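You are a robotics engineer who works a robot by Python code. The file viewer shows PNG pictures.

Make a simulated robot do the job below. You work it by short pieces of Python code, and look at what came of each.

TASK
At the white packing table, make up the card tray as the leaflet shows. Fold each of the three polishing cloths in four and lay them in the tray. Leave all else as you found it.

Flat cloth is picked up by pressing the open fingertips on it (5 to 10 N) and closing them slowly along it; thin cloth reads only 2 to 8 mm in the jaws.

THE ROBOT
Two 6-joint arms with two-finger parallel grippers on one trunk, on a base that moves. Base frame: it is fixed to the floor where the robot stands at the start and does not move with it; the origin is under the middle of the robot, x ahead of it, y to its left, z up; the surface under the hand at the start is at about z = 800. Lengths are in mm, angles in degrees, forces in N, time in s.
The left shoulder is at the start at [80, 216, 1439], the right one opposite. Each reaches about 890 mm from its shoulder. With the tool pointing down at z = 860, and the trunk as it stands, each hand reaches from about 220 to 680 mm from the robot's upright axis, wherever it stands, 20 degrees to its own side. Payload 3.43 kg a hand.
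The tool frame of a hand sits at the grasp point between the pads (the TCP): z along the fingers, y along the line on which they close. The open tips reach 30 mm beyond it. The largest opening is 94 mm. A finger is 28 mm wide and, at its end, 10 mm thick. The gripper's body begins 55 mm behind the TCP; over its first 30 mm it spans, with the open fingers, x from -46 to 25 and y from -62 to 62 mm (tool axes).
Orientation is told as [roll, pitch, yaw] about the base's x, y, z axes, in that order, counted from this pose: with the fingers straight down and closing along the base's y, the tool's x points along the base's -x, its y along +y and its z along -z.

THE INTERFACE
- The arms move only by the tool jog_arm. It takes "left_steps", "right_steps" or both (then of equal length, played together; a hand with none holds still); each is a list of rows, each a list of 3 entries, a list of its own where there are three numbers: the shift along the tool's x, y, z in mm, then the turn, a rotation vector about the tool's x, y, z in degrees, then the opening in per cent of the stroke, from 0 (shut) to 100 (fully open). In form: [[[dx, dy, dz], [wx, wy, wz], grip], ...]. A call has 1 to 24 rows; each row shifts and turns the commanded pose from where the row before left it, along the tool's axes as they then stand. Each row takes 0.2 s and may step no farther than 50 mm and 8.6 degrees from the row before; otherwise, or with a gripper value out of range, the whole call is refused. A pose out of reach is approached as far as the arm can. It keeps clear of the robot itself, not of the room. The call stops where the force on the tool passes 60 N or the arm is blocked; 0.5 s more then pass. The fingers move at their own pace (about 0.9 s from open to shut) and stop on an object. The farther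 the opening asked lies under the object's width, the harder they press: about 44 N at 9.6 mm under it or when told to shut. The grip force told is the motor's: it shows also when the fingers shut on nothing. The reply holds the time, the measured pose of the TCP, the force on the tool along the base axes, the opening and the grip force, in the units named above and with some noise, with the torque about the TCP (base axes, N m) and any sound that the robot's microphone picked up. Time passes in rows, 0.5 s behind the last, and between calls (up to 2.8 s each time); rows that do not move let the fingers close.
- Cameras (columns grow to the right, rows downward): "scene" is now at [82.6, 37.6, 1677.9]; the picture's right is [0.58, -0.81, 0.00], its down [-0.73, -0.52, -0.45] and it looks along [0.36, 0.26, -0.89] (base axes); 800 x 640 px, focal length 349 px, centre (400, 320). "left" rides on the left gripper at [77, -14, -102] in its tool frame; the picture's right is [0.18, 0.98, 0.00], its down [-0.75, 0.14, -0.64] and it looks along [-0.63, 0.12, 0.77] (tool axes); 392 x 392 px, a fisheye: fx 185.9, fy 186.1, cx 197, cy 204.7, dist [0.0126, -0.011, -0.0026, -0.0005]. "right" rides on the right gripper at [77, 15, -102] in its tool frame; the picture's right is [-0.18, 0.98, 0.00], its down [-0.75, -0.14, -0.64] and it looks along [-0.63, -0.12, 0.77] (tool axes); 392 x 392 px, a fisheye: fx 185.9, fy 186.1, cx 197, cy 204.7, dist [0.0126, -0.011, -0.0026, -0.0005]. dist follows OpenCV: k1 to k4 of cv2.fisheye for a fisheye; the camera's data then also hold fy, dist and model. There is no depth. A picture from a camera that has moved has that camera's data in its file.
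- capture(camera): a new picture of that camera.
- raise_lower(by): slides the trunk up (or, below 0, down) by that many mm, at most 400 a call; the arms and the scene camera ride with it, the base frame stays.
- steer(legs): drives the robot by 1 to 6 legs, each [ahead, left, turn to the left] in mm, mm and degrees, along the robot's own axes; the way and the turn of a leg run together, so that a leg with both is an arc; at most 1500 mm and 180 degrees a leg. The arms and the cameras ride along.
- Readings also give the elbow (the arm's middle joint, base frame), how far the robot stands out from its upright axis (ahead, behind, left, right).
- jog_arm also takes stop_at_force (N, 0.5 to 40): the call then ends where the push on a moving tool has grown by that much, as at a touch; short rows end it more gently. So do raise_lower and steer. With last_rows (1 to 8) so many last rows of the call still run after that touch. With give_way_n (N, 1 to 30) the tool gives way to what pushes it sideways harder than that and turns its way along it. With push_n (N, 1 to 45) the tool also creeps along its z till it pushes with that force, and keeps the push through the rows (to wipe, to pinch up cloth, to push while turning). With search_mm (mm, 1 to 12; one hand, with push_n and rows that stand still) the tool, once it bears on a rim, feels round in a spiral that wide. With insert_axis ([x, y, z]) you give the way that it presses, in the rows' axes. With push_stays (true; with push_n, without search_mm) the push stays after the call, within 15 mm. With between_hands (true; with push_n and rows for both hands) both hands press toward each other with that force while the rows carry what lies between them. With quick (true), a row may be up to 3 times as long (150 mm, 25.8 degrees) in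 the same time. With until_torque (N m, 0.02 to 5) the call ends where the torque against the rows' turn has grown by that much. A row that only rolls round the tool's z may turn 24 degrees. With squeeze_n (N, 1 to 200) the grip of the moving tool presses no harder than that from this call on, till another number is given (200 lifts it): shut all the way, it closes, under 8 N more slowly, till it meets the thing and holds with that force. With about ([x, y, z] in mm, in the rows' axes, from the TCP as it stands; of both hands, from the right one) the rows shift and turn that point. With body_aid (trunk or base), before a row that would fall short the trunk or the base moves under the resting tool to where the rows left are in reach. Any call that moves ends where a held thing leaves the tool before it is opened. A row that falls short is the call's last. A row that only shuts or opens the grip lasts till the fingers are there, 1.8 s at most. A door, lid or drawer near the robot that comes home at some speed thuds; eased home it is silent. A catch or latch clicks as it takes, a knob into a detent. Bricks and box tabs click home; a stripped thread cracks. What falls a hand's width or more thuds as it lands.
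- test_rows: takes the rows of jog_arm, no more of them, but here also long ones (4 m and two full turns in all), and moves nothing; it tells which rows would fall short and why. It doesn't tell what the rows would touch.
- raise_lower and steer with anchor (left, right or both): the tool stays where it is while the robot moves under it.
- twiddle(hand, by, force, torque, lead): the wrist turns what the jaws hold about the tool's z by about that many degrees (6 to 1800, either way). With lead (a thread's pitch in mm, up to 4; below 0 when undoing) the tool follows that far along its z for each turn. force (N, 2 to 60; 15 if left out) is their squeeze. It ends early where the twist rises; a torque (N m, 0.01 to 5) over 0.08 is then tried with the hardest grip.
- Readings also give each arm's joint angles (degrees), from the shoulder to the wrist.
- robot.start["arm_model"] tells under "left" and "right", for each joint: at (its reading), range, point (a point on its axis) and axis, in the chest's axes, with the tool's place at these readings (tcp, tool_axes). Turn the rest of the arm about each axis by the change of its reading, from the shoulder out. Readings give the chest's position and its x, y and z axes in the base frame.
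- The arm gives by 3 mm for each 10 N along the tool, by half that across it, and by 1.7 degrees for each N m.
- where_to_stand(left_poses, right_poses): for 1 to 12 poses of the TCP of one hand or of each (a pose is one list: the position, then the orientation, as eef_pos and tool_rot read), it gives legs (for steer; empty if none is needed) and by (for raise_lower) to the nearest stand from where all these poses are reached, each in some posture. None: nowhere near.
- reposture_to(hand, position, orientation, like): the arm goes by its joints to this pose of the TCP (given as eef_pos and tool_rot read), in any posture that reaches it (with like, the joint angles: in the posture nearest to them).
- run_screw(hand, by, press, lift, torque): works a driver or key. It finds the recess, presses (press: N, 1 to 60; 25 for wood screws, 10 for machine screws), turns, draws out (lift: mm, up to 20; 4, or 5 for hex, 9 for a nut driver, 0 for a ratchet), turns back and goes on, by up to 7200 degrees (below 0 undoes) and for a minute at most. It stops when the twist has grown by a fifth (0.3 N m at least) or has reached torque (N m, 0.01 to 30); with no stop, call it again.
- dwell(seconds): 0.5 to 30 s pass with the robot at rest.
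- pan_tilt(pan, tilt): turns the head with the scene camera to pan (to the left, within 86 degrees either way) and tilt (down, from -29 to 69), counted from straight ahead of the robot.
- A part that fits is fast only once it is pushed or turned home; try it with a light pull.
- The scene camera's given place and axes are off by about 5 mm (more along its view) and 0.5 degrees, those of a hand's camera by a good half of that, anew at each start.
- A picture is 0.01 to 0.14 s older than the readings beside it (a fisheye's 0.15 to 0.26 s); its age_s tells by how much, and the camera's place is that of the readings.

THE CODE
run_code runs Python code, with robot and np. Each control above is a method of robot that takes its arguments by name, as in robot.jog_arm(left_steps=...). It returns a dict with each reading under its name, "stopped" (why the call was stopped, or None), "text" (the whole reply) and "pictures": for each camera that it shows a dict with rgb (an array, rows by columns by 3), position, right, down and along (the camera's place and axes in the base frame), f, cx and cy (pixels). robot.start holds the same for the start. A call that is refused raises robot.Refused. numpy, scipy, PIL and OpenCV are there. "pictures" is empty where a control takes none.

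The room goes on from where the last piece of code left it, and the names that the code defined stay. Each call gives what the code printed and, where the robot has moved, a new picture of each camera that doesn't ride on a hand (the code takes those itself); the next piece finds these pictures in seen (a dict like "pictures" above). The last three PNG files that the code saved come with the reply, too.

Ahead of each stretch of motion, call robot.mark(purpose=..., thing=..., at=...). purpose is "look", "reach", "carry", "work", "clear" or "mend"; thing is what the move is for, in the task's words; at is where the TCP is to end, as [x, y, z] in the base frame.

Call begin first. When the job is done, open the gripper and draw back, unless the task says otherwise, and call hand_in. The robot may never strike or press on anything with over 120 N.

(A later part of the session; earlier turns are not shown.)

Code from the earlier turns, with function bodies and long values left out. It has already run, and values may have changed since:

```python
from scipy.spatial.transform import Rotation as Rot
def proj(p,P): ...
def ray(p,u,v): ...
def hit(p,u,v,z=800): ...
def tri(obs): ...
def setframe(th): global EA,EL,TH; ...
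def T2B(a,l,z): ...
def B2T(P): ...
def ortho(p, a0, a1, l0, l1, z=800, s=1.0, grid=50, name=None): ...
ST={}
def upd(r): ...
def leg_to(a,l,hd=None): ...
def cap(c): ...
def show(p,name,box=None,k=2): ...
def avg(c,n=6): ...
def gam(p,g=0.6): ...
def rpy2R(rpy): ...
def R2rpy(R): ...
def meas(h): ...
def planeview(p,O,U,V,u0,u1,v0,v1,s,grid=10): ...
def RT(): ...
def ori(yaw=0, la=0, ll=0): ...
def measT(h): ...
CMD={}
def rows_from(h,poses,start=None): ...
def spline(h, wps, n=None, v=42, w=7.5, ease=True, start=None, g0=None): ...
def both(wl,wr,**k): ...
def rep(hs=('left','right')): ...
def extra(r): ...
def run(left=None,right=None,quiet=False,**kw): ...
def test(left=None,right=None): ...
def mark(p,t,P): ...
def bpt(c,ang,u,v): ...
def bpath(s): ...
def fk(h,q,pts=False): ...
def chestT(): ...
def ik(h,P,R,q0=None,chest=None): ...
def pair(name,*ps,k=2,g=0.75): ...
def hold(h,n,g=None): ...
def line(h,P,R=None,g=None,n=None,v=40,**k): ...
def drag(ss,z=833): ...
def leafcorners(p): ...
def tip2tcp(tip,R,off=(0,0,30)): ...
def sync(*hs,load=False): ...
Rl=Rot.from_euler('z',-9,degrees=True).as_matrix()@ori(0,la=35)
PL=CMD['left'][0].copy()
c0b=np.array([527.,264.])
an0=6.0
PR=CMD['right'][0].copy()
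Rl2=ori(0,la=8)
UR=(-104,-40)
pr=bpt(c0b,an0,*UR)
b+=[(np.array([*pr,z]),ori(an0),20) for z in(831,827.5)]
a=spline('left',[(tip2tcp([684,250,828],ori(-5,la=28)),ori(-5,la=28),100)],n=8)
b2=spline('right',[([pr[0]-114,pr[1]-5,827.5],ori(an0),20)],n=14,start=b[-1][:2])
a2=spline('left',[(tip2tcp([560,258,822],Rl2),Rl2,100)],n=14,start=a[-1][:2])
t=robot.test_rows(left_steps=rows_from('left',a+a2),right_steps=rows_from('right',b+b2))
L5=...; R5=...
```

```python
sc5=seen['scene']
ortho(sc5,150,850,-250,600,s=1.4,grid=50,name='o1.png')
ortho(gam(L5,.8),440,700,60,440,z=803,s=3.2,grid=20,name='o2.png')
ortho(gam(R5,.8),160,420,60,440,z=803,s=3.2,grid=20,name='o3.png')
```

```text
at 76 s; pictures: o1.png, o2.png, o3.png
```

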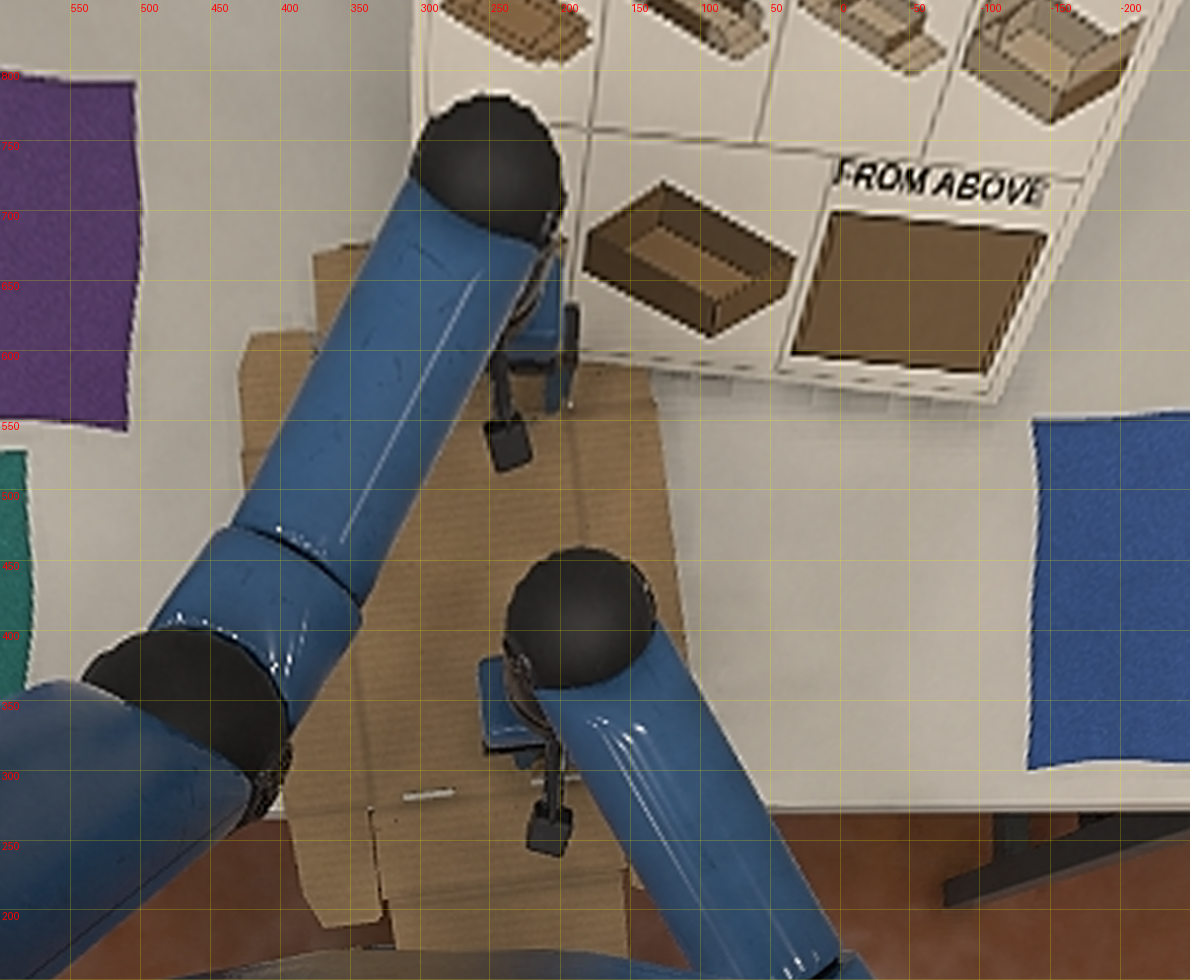

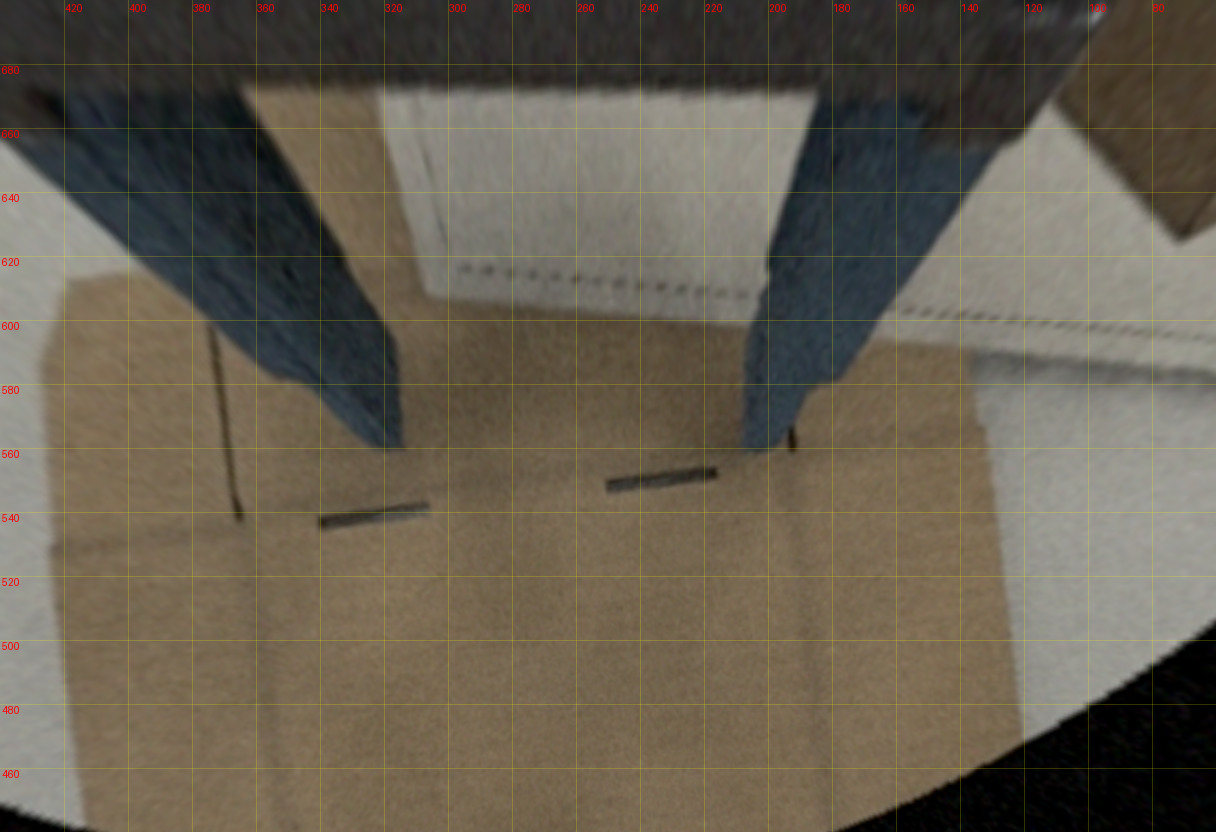

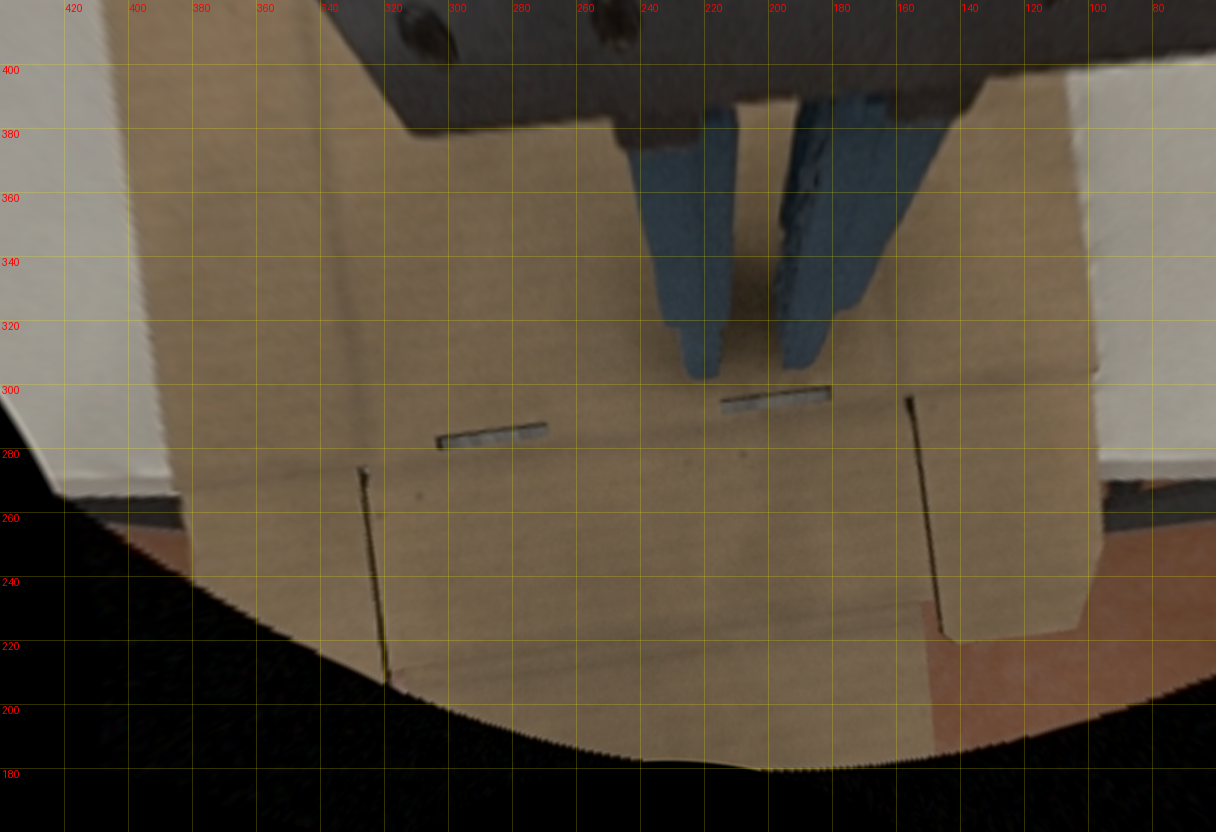

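```python
def oriy(yaw,la=0,ll=0): return Rot.from_euler('z',yaw,degrees=True).as_matrix()@ori(0,la,ll)
PR=measT('right')[0]
mark('mend','leaflet',tip2tcp([716,236,816],oriy(-10.7,32)))
Ra=oriy(-5.7,16); Rb=oriy(-10.7,32)
a=spline('left',[(tip2tcp([586,238,814],Ra),Ra,100)],n=4)
b=line('right',[PR[0]-2,PR[1],819.5],n=4)
a2=spline('left',[(tip2tcp([640,237,815],oriy(-7,22)),oriy(-7,22),100),(tip2tcp([714,235,816],Rb),Rb,100)],n=24,start=a[-1][:2],ease=False)
print(ik('left',*a2[-1][:2]))
run(a,b)
r=run(a2,stop_at_force=32); rep(['right'])
L5=cap('left'); R5=cap('right'); pair('h.png',L5,R5)
```

```text
(array([-23.93120468,  50.45311665,   0.        ,  12.4614509 ,
       -12.85611091, -32.02719337,  21.98423449]), np.float64(2.010359945335568))
>> None ["left joints allow a turn about the tool's z of: [190.0, -140.0]", "right joints allow a turn about the tool's z of: [140.0, -190.0]"]
left P [576.9 237.8 843.2] cmd-meas [ 0.8  1.  -0.4] z [ 0.28 -0.02 -0.96] F [0.1 1.9 0.1] w 93.8 gf 0.1 J [-28.7, 27.5, 0.0, 59.8, -6.8, -72.8, 23.7]
right P [316.6 209.4 832.7] cmd-meas [ -1.3  -0.  -13.2] z [ 0. -0. -1.] F [ 0.4 -3.4 31.9] w 18.9 gf 0.2 J [-31.6, -10.3, 0.0, 107.8, -0.1, -97.6, 25.9]
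>> stopped in row 7 (left hand): the force on the tool changed by as much as was asked; the commanded pose now lies on the row's line, as far along as the tool got ["left joints allow a turn about the tool's z of: [190.0, -150.0]", "stopped in row 7 (left hand): the force on the tool changed by as much as was asked; the commanded pose now lies on the row's line, as far along as the tool got"]
left P [594.4 237.2 842.2] cmd-meas [0. 0. 0.] z [ 0.28 -0.04 -0.96] F [0.3 0.4 1.1] w 93.8 gf 0.1 J [-27.7, 29.8, 0.0, 56.0, -6.0, -70.1, 21.7]
right P [327.1 212.5 834.1] cmd-meas [-11.7  -3.1 -14.6] z [ 0.02  0.01 -1.  ] F [ 1.8 -0.9  2.1] w 19.2 gf 0.0 J [-31.3, -9.7, 0.0, 107.7, -0.3, -96.7, 26.0]
at 81 s; pictures: scene, h.png
```

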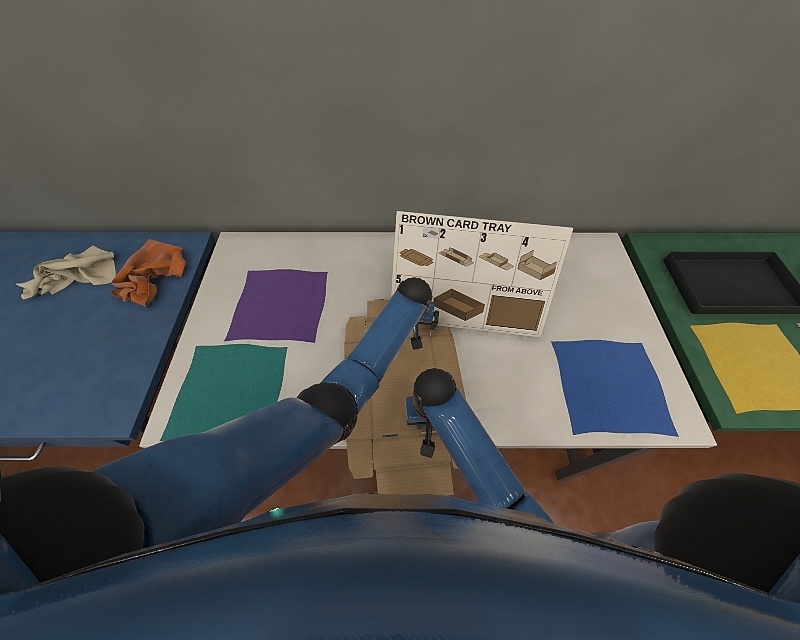

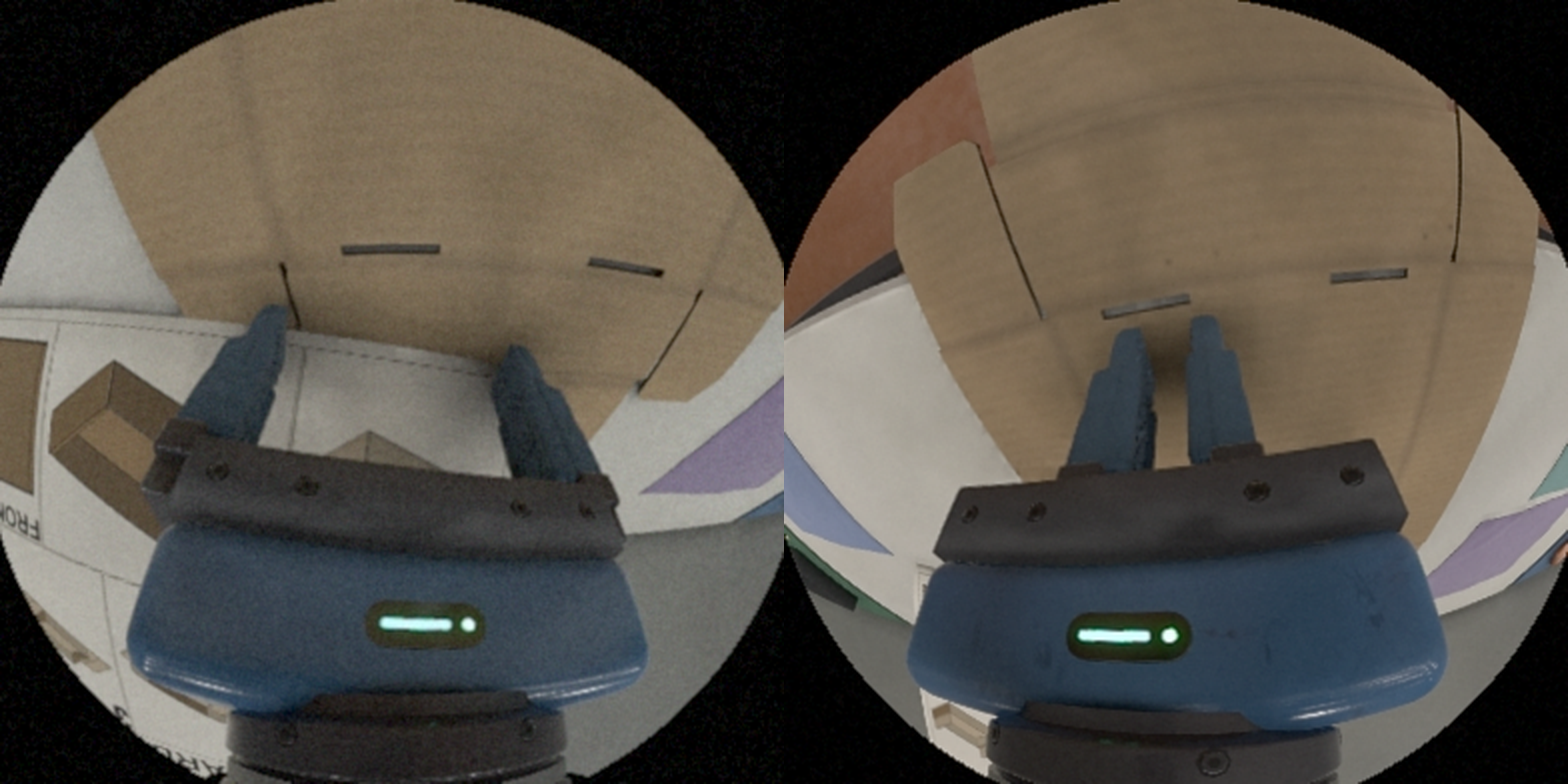

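```python
sync()
PL=CMD['left'][0].copy()
Rk=ori(-90,la=15,ll=-30)
a=spline('left',[(PL+[-16,14,12],oriy(-14,14),20),([590,320,858],ori(-60,la=15,ll=-18),20),([618,352,848],Rk,20)])
print(ik('left',*a[-1][:2]))
t=robot.test_rows(left_steps=rows_from('left',a)); print(extra(t))
if 'every row is in reach' in t['text']:
    mark('mend','leaflet',[618,352,848])
    run(a)
    L6=avg('left',5); pair('h.png',L6,k=3)
    ortho(gam(L6,.8),520,800,180,460,z=803,s=4,grid=20,name='o2.png')
```

```text
(array([ -4.20272083,  24.89235365,   0.        ,  60.32466571,
        30.53160595, -69.59665676, -92.92672898]), np.float64(2.422631296997987e-13))
['every row is in reach']
>> None ["left joints allow a turn about the tool's z of: [80.0, -260.0]"]
left P [617.1 351.9 848.1] cmd-meas [ 0.9  0.1 -0.1] z [ 0.26 -0.5  -0.83] F [ 2.  -0.1 -0.2] w 18.5 gf 0.0 J [-4.2, 24.4, 0.0, 61.0, 30.6, -69.2, -93.0]
at 91 s; pictures: scene, h.png, o2.png
```

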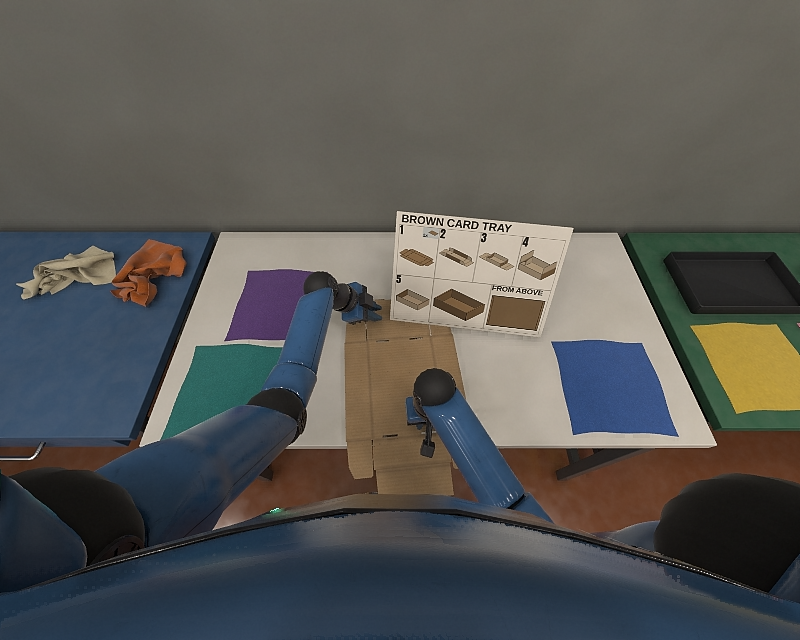

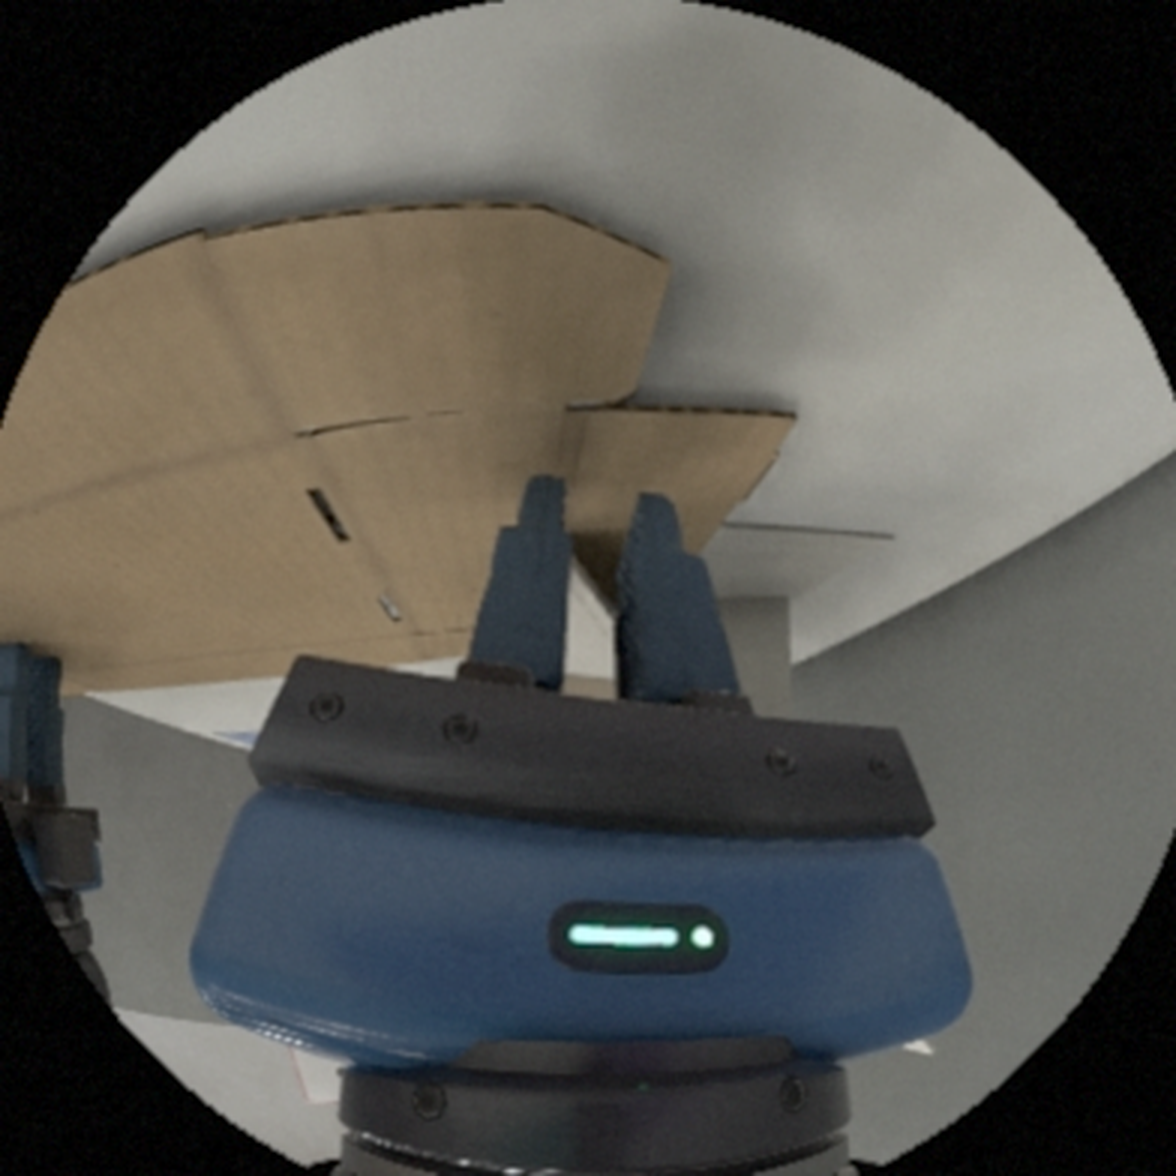

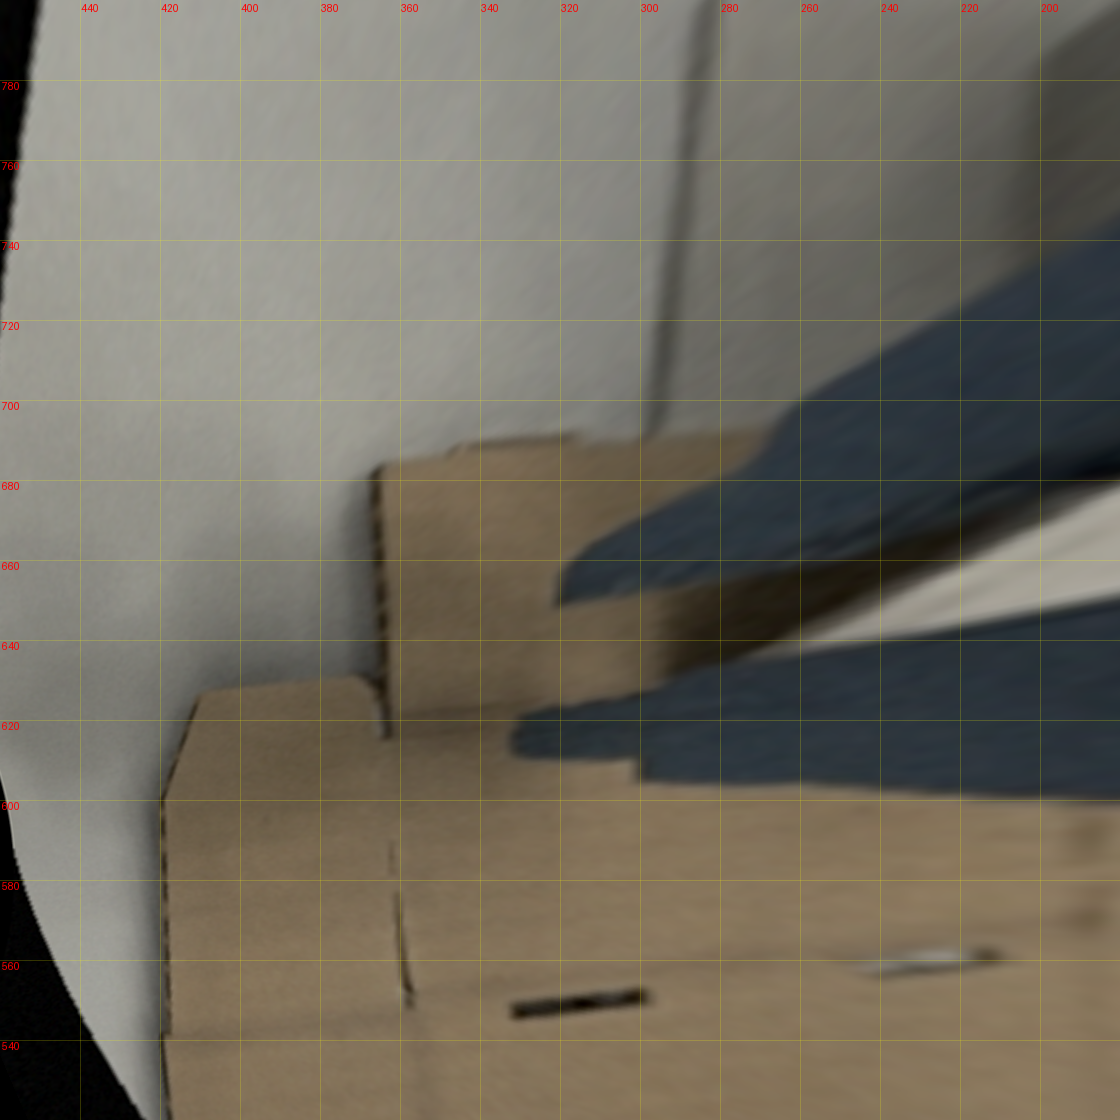

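```python
sc6=seen['scene']
print(B2T(hit(sc6,390.5,319.5,803)),B2T(hit(sc6,541,336.5,803)))
ortho(sc6,400,750,-200,500,s=2,grid=50,name='o1.png')
cb=np.array([426.,257.]); ab=5.9
sync()
Rr=ori(90+ab,ll=22); Rp=ori(-90+ab,la=14,ll=-40)
hp=bpt(cb,ab,66,-62); print(hp)
PR=CMD['right'][0].copy()
b=spline('right',[(PR+[8,-2,18],ori(12),100),(tip2tcp([hp[0]-20,hp[1],828],ori(80,ll=18)),ori(80,ll=18),100),(tip2tcp([*hp,811],Rr),Rr,100)])
a=spline('left',[(tip2tcp([629,335,818],Rp),Rp,0)],n=len(b))
a2=spline('left',[(tip2tcp([643,195,818],Rp),Rp,0)],n=6,start=a[-1][:2])
print(ik('left',*a[-1][:2]),ik('left',*a2[-1][:2]),ik('right',*b[-1][:2]))
t=robot.test_rows(left_steps=rows_from('left',a+a2),right_steps=rows_from('right',b+[b[-1]]*6)); print(len(b),extra(t))
```

```text
[615.3856427  302.82173986 803.        ] [ 563.0652092  -112.35955572  803.        ]
[498.02352321 202.11273277]
(array([ -0.60679051,  28.52703022,   0.        ,  49.23997616,
        43.28676178, -67.81309237, -97.18086378]), np.float64(1.876019216140873e-09)) (array([-15.58155881,  38.98994169,   0.        ,  30.53265963,
        44.82655102, -51.91269978, -91.83868705]), np.float64(5.520312286799986e-09)) (array([ -7.44073731,  12.14988399,   0.        ,  80.84675908,
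        21.79525567, -89.93947767, -87.6454374 ]), np.float64(2.1994668076143058e-10))
14 ['every row is in reach']
at 95 s; pictures: scene, o1.png
```

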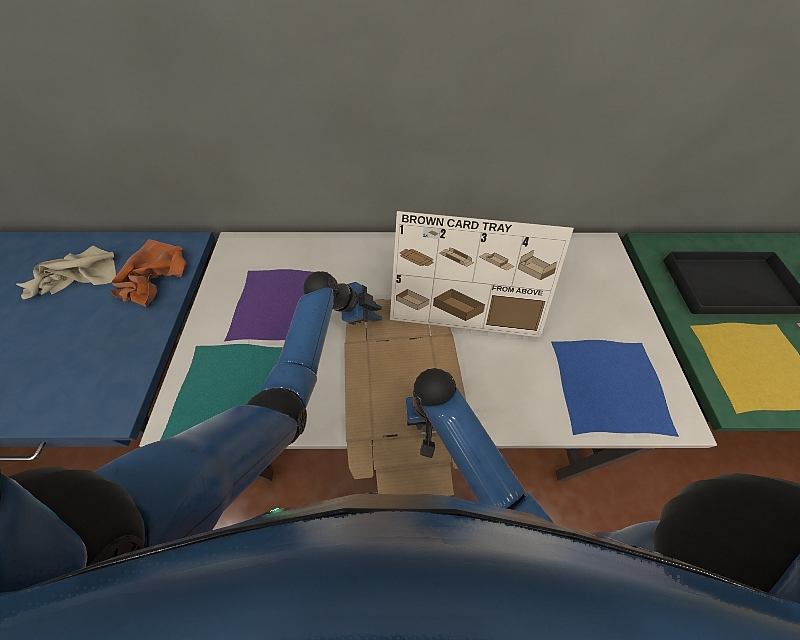

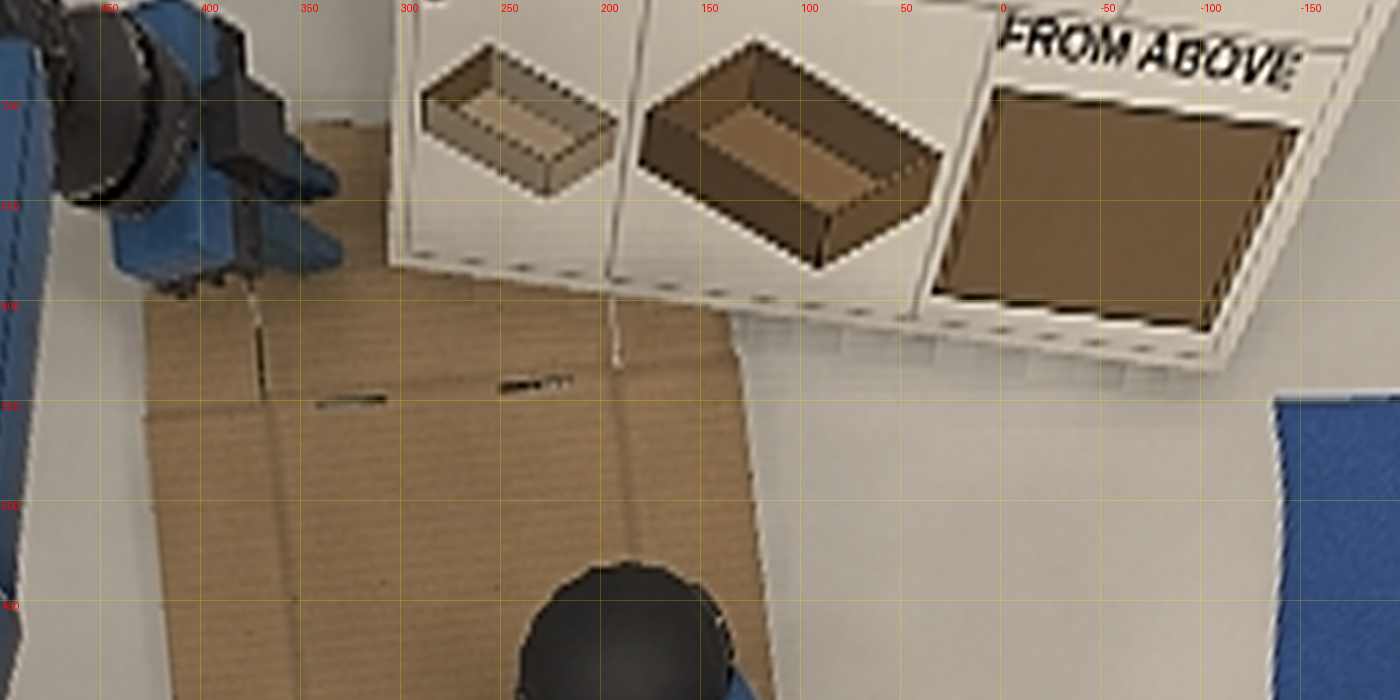

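```python
a=spline('left',[(tip2tcp([630,326,820],Rp),Rp,0)],n=len(b))
bb=[(tip2tcp([*hp,z],Rr),Rr,100) for z in(806,801,797,796)]
mark('mend','leaflet',tip2tcp([643,195,820],Rp))
run(a+[a[-1]]*4,b+bb)
L7=cap('left')
a2=line('left',tip2tcp([636,270,820],Rp),n=14,ease=False)
run(a2); rep(['right'])
L8=cap('left'); R8=cap('right'); pair('h.png',L7,L8,R8,k=1.6)
```

```text
>> None ["left joints allow a turn about the tool's z of: [70.0, -260.0]", "right joints allow a turn about the tool's z of: [260.0, -80.0]"]
left P [623.6 344.7 842. ] cmd-meas [-0.3  0.4  0.2] z [ 0.22 -0.63 -0.74] F [ 0.3 -0.3 -0.2] w 0.0 gf 34.1 J [-1.8, 29.3, 0.0, 48.3, 42.8, -67.1, -96.5]
right P [498.4 191.  836.2] cmd-meas [ -0.4  -0.1 -12.4] z [-0.02  0.37 -0.93] F [-1.8  1.1 26.5] w 94.1 gf 0.3 J [-7.3, 13.3, 0.0, 78.7, 21.9, -90.4, -87.8]
>> None ["left joints allow a turn about the tool's z of: [80.0, -260.0]"]
left P [628.1 289.2 841.7] cmd-meas [ 1.2 -0.1  0.5] z [ 0.22 -0.63 -0.74] F [-0.4  2.3  2.1] w 0.0 gf 34.4 J [-7.7, 31.8, 0.0, 43.8, 43.0, -61.7, -93.1]
right P [498.8 189.  836.3] cmd-meas [ -0.8   1.9 -12.5] z [-0.02  0.37 -0.93] F [ 0.1 -2.3 23.1] w 93.8 gf 0.0 J [-7.3, 13.4, 0.0, 78.6, 21.6, -90.5, -88.1]
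at 105 s; pictures: scene, h.png
```

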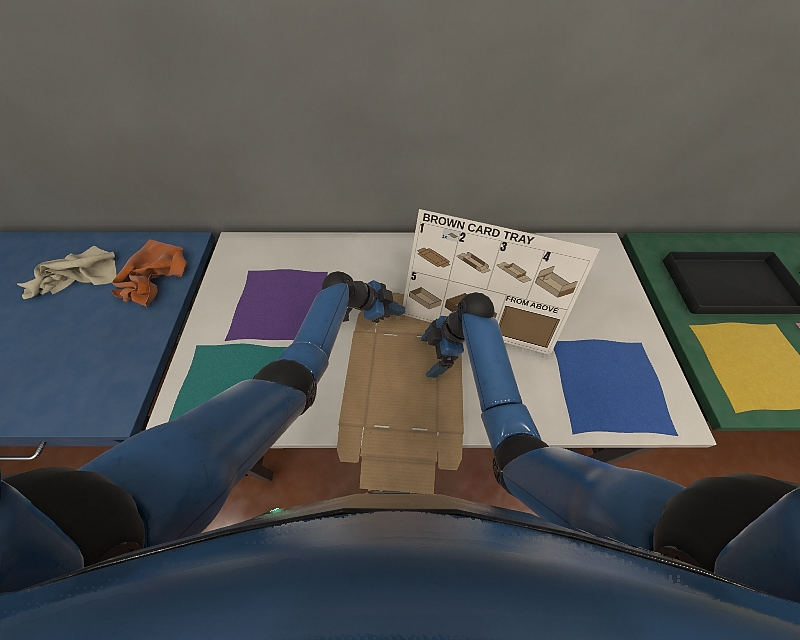

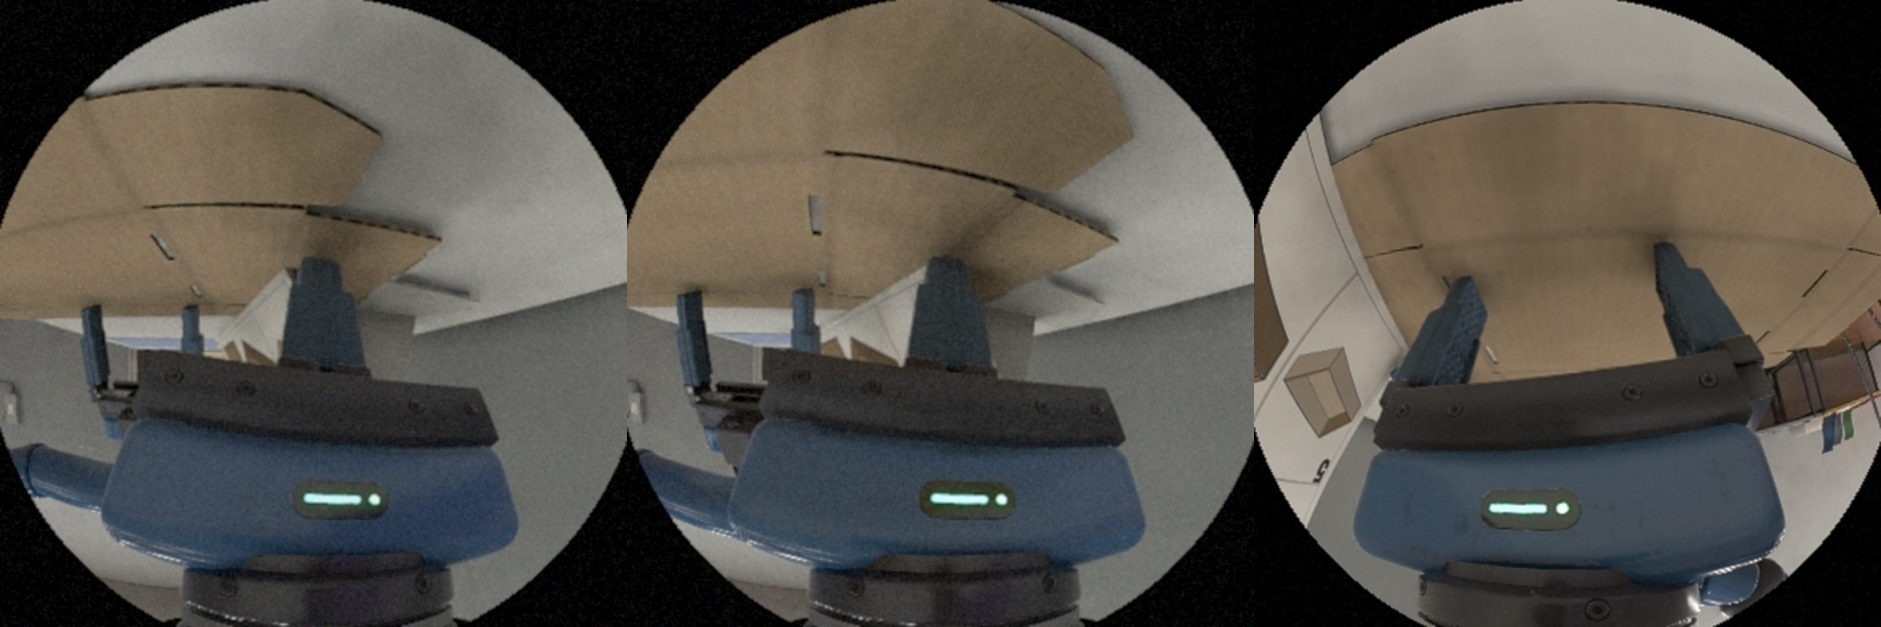

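```python
sc7=seen['scene']
ortho(sc7,400,750,-250,450,s=2,grid=50,name='o1.png')
L8=avg('left',4)
show(gam(L8,.8),'left.png',(90,80,330,240),6)
R8=avg('right',3)
ortho(gam(R8,.8),400,680,60,340,z=803,s=3.5,grid=20,name='o2.png')
```

```text
at 111 s; pictures: o1.png, left.png, o2.png
```

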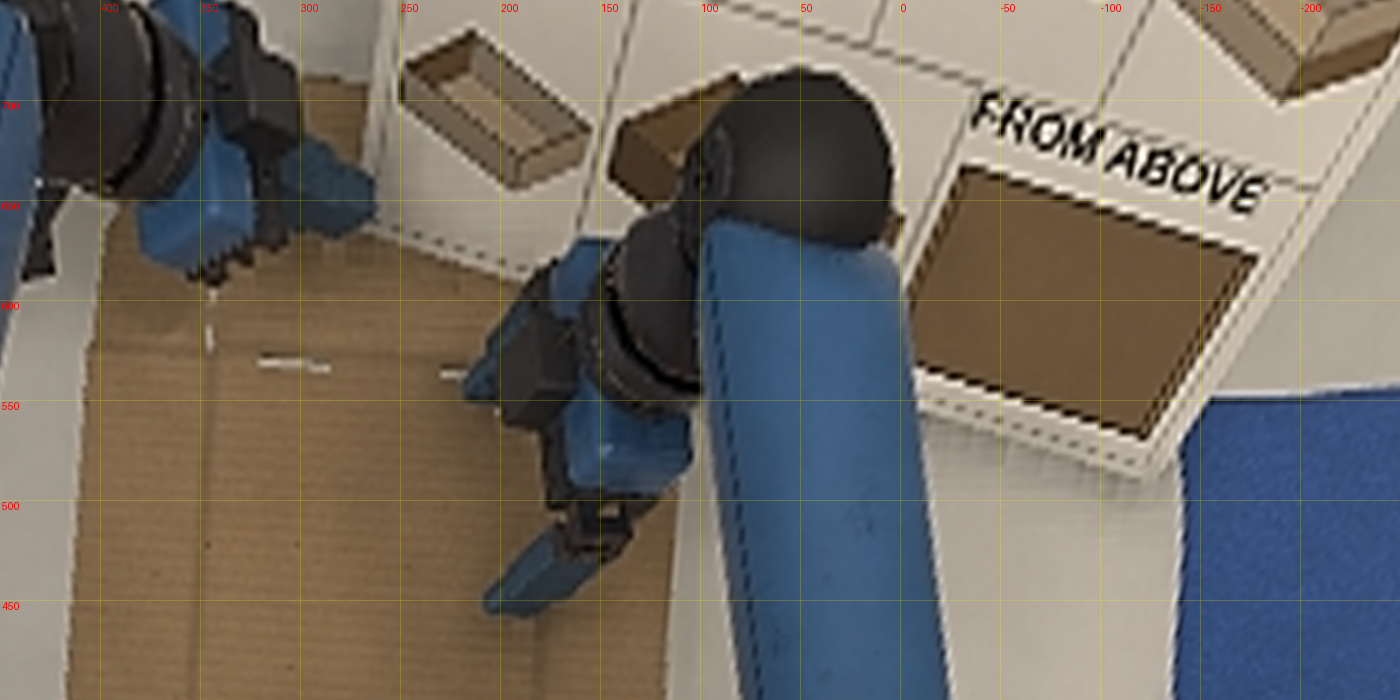

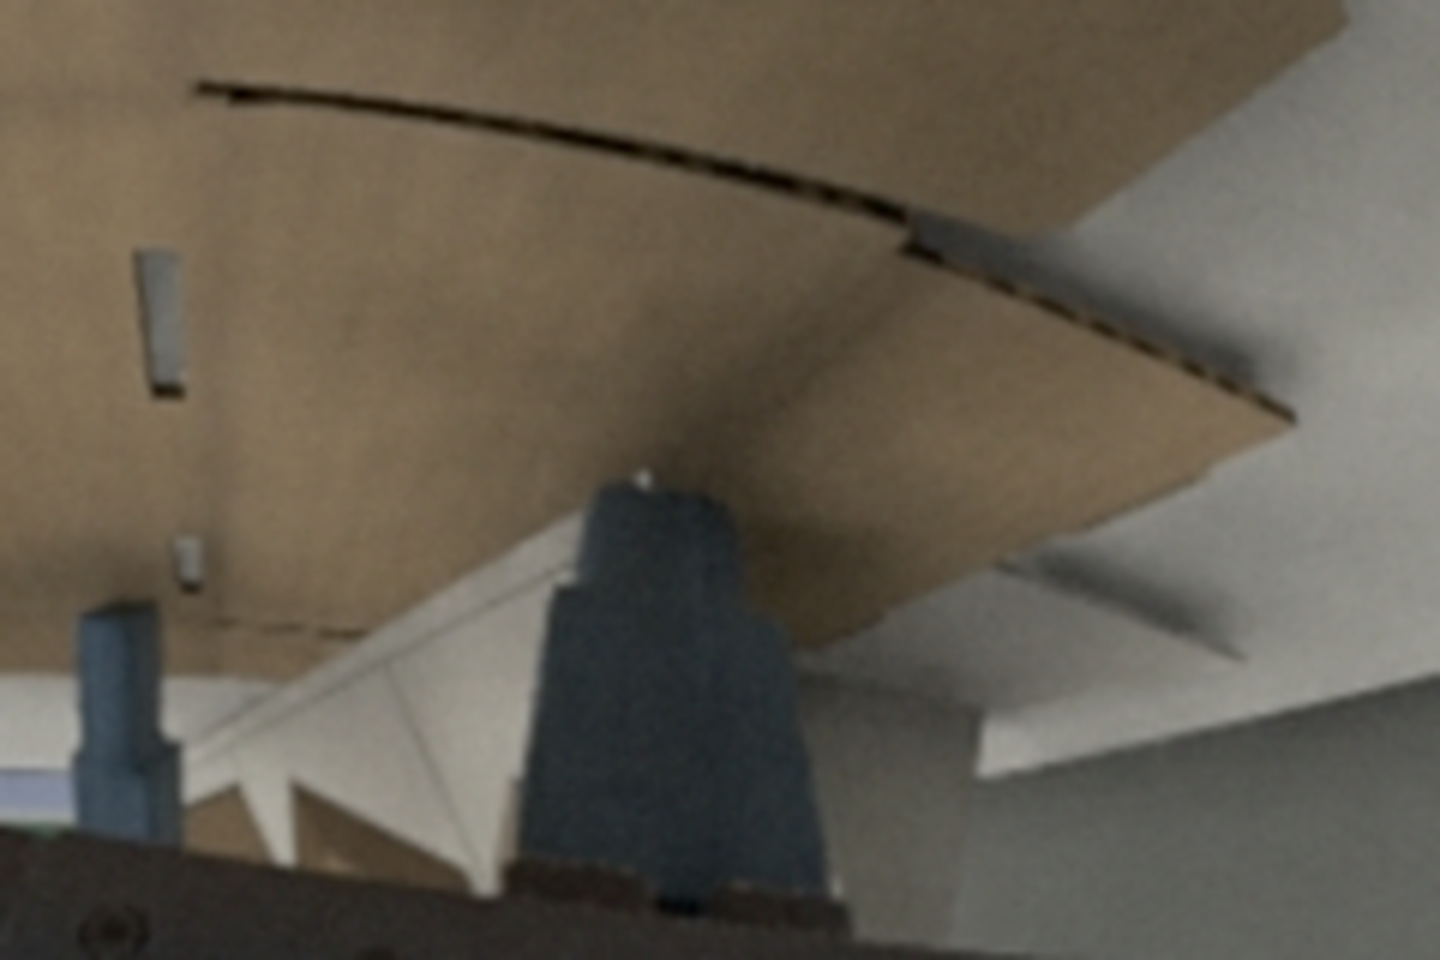

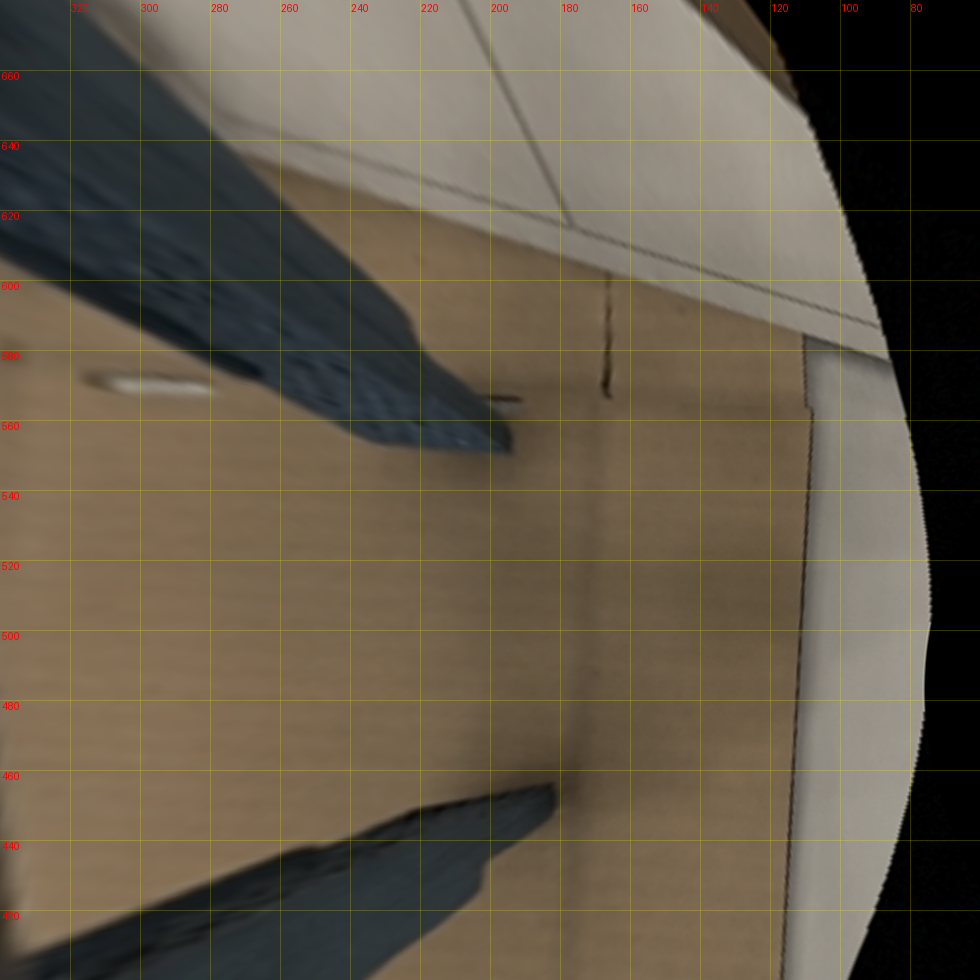

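```python
def rz(d): return Rot.from_euler('z',d,degrees=True).as_matrix()
def Rh(ang,bias=0): return rz(ang)@Rot.from_euler('y',bias,degrees=True).as_matrix()@ori(90,ll=22)
print(Rh(5.9,1)[:,1])   # +y finger is the near one: must be the higher
tipR=CMD['right'][0]+CMD['right'][1][:,2]*30; print(tipR)
h1=np.array([tipR[0]+22,tipR[1]+74])
mark('mend','leaflet',tip2tcp([*h1,808],Rh(15.6)))
b=[(tip2tcp([tipR[0],tipR[1],797],Rh(5.9)),Rh(5.9),100)]*2
b+=spline('right',[(tip2tcp([*h1,797],Rh(15.6)),Rh(15.6),100)],n=11,start=b[0][:2])
Rp=rz(7)@ori(-90,la=18,ll=-39)
a=spline('left',[(tip2tcp([648,345,823],Rp),Rp,0),(tip2tcp([656,398,821],Rp),Rp,0)],n=10); a+=[a[-1]]*3
run(a,b)
L8=cap('left'); R8=cap('right'); pair('h.png',L8,R8)
```

```text
[-0.99455132 -0.10277688  0.01745241]
[498.02352321 202.11273277 796.        ]
>> None ["left joints allow a turn about the tool's z of: [60.0, -270.0]", "right joints allow a turn about the tool's z of: [260.0, -80.0]"]
left P [645.5 416.  842.3] cmd-meas [-0.3 -0.6  0.7] z [ 0.35 -0.58 -0.74] F [0.4 0.2 0.1] w 0.0 gf 33.9 J [5.1, 28.5, 0.0, 49.4, 42.8, -63.6, -103.6]
right P [524.9 262.2 835.8] cmd-meas [ -1.8   3.1 -11. ] z [-0.1   0.36 -0.93] F [-0.6 -7.9 21.3] w 94.1 gf 0.2 J [-15.4, 23.6, 0.0, 63.6, 21.7, -87.3, -90.8]
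at 116 s; pictures: scene, h.png
```

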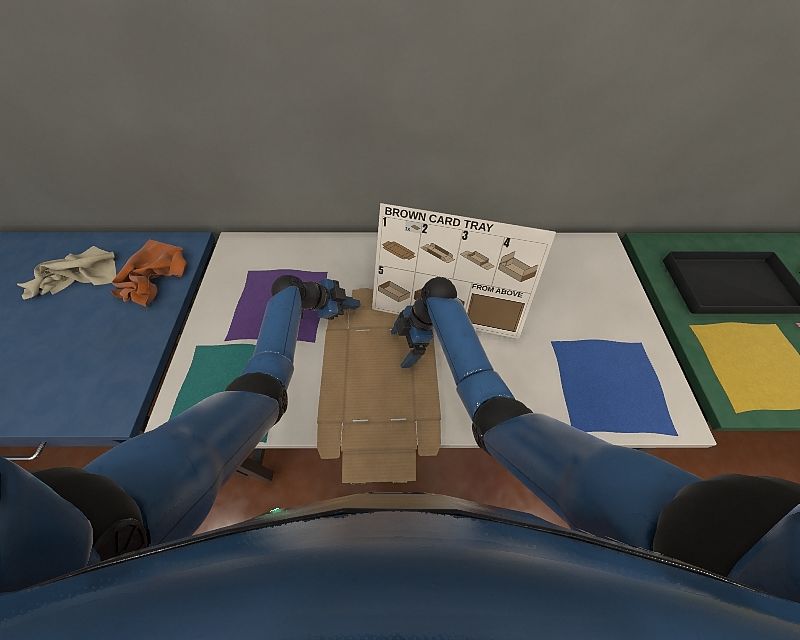

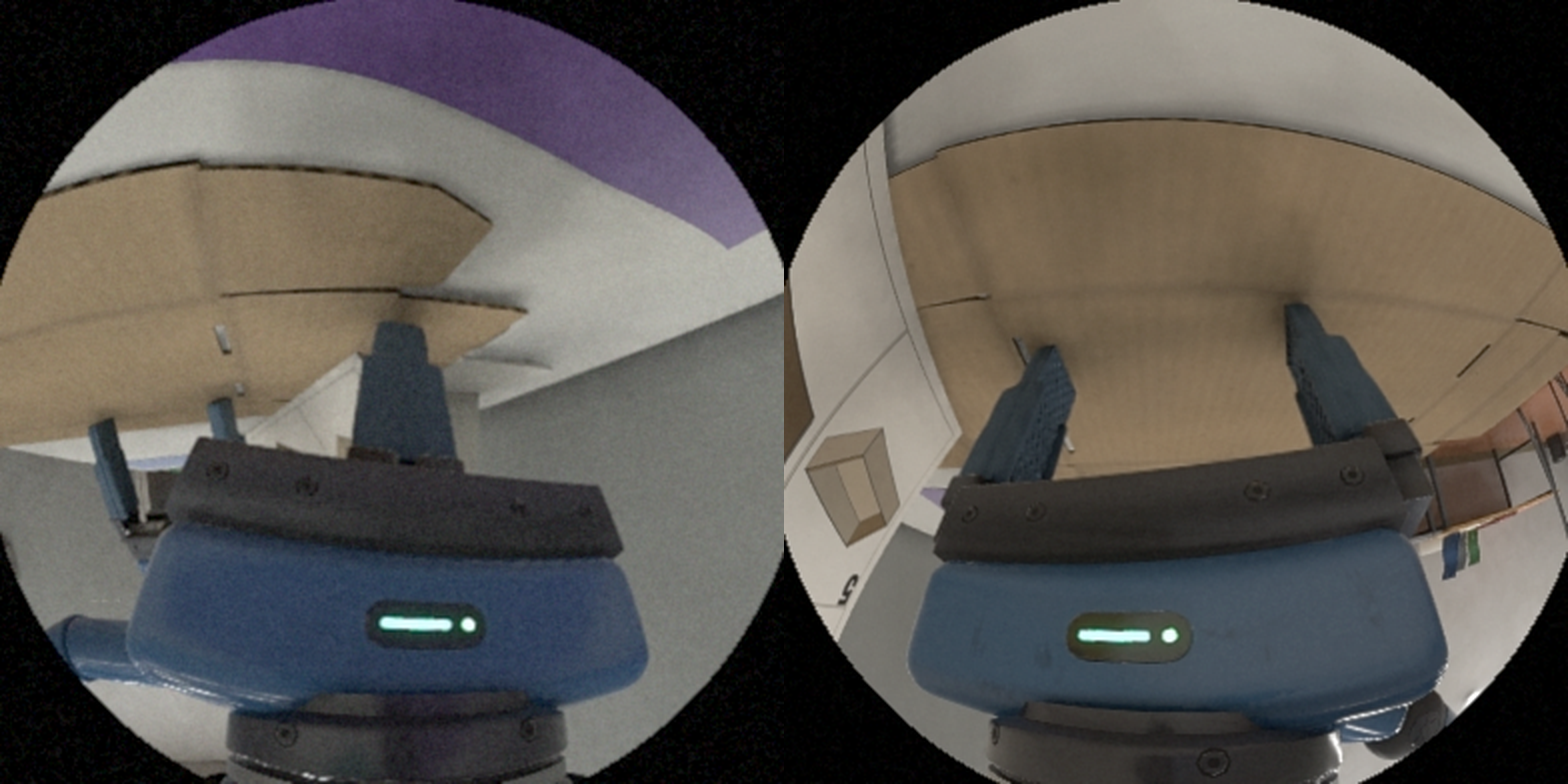

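```python
sc8=seen['scene']
ortho(sc8,400,750,-200,520,s=2,grid=50,name='o1.png')
ortho(gam(L8,.8),500,800,240,520,z=803,s=3,grid=20,name='o2.png')
print(chestT(), ST['right_wrist_torque'])
```

```text
(array([ -12.73279667,  270.66674323, 1395.4       ]), array([[ 9.99946037e-01, -4.36610555e-03, -2.03273766e-03],
       [ 4.36610555e-03,  9.99946037e-01, -7.40255093e-04],
       [ 2.00000000e-03,  7.00000000e-04,  1.00000000e+00]])) [-0.61, 0.34, -0.05]
at 116 s; pictures: o1.png, o2.png
```

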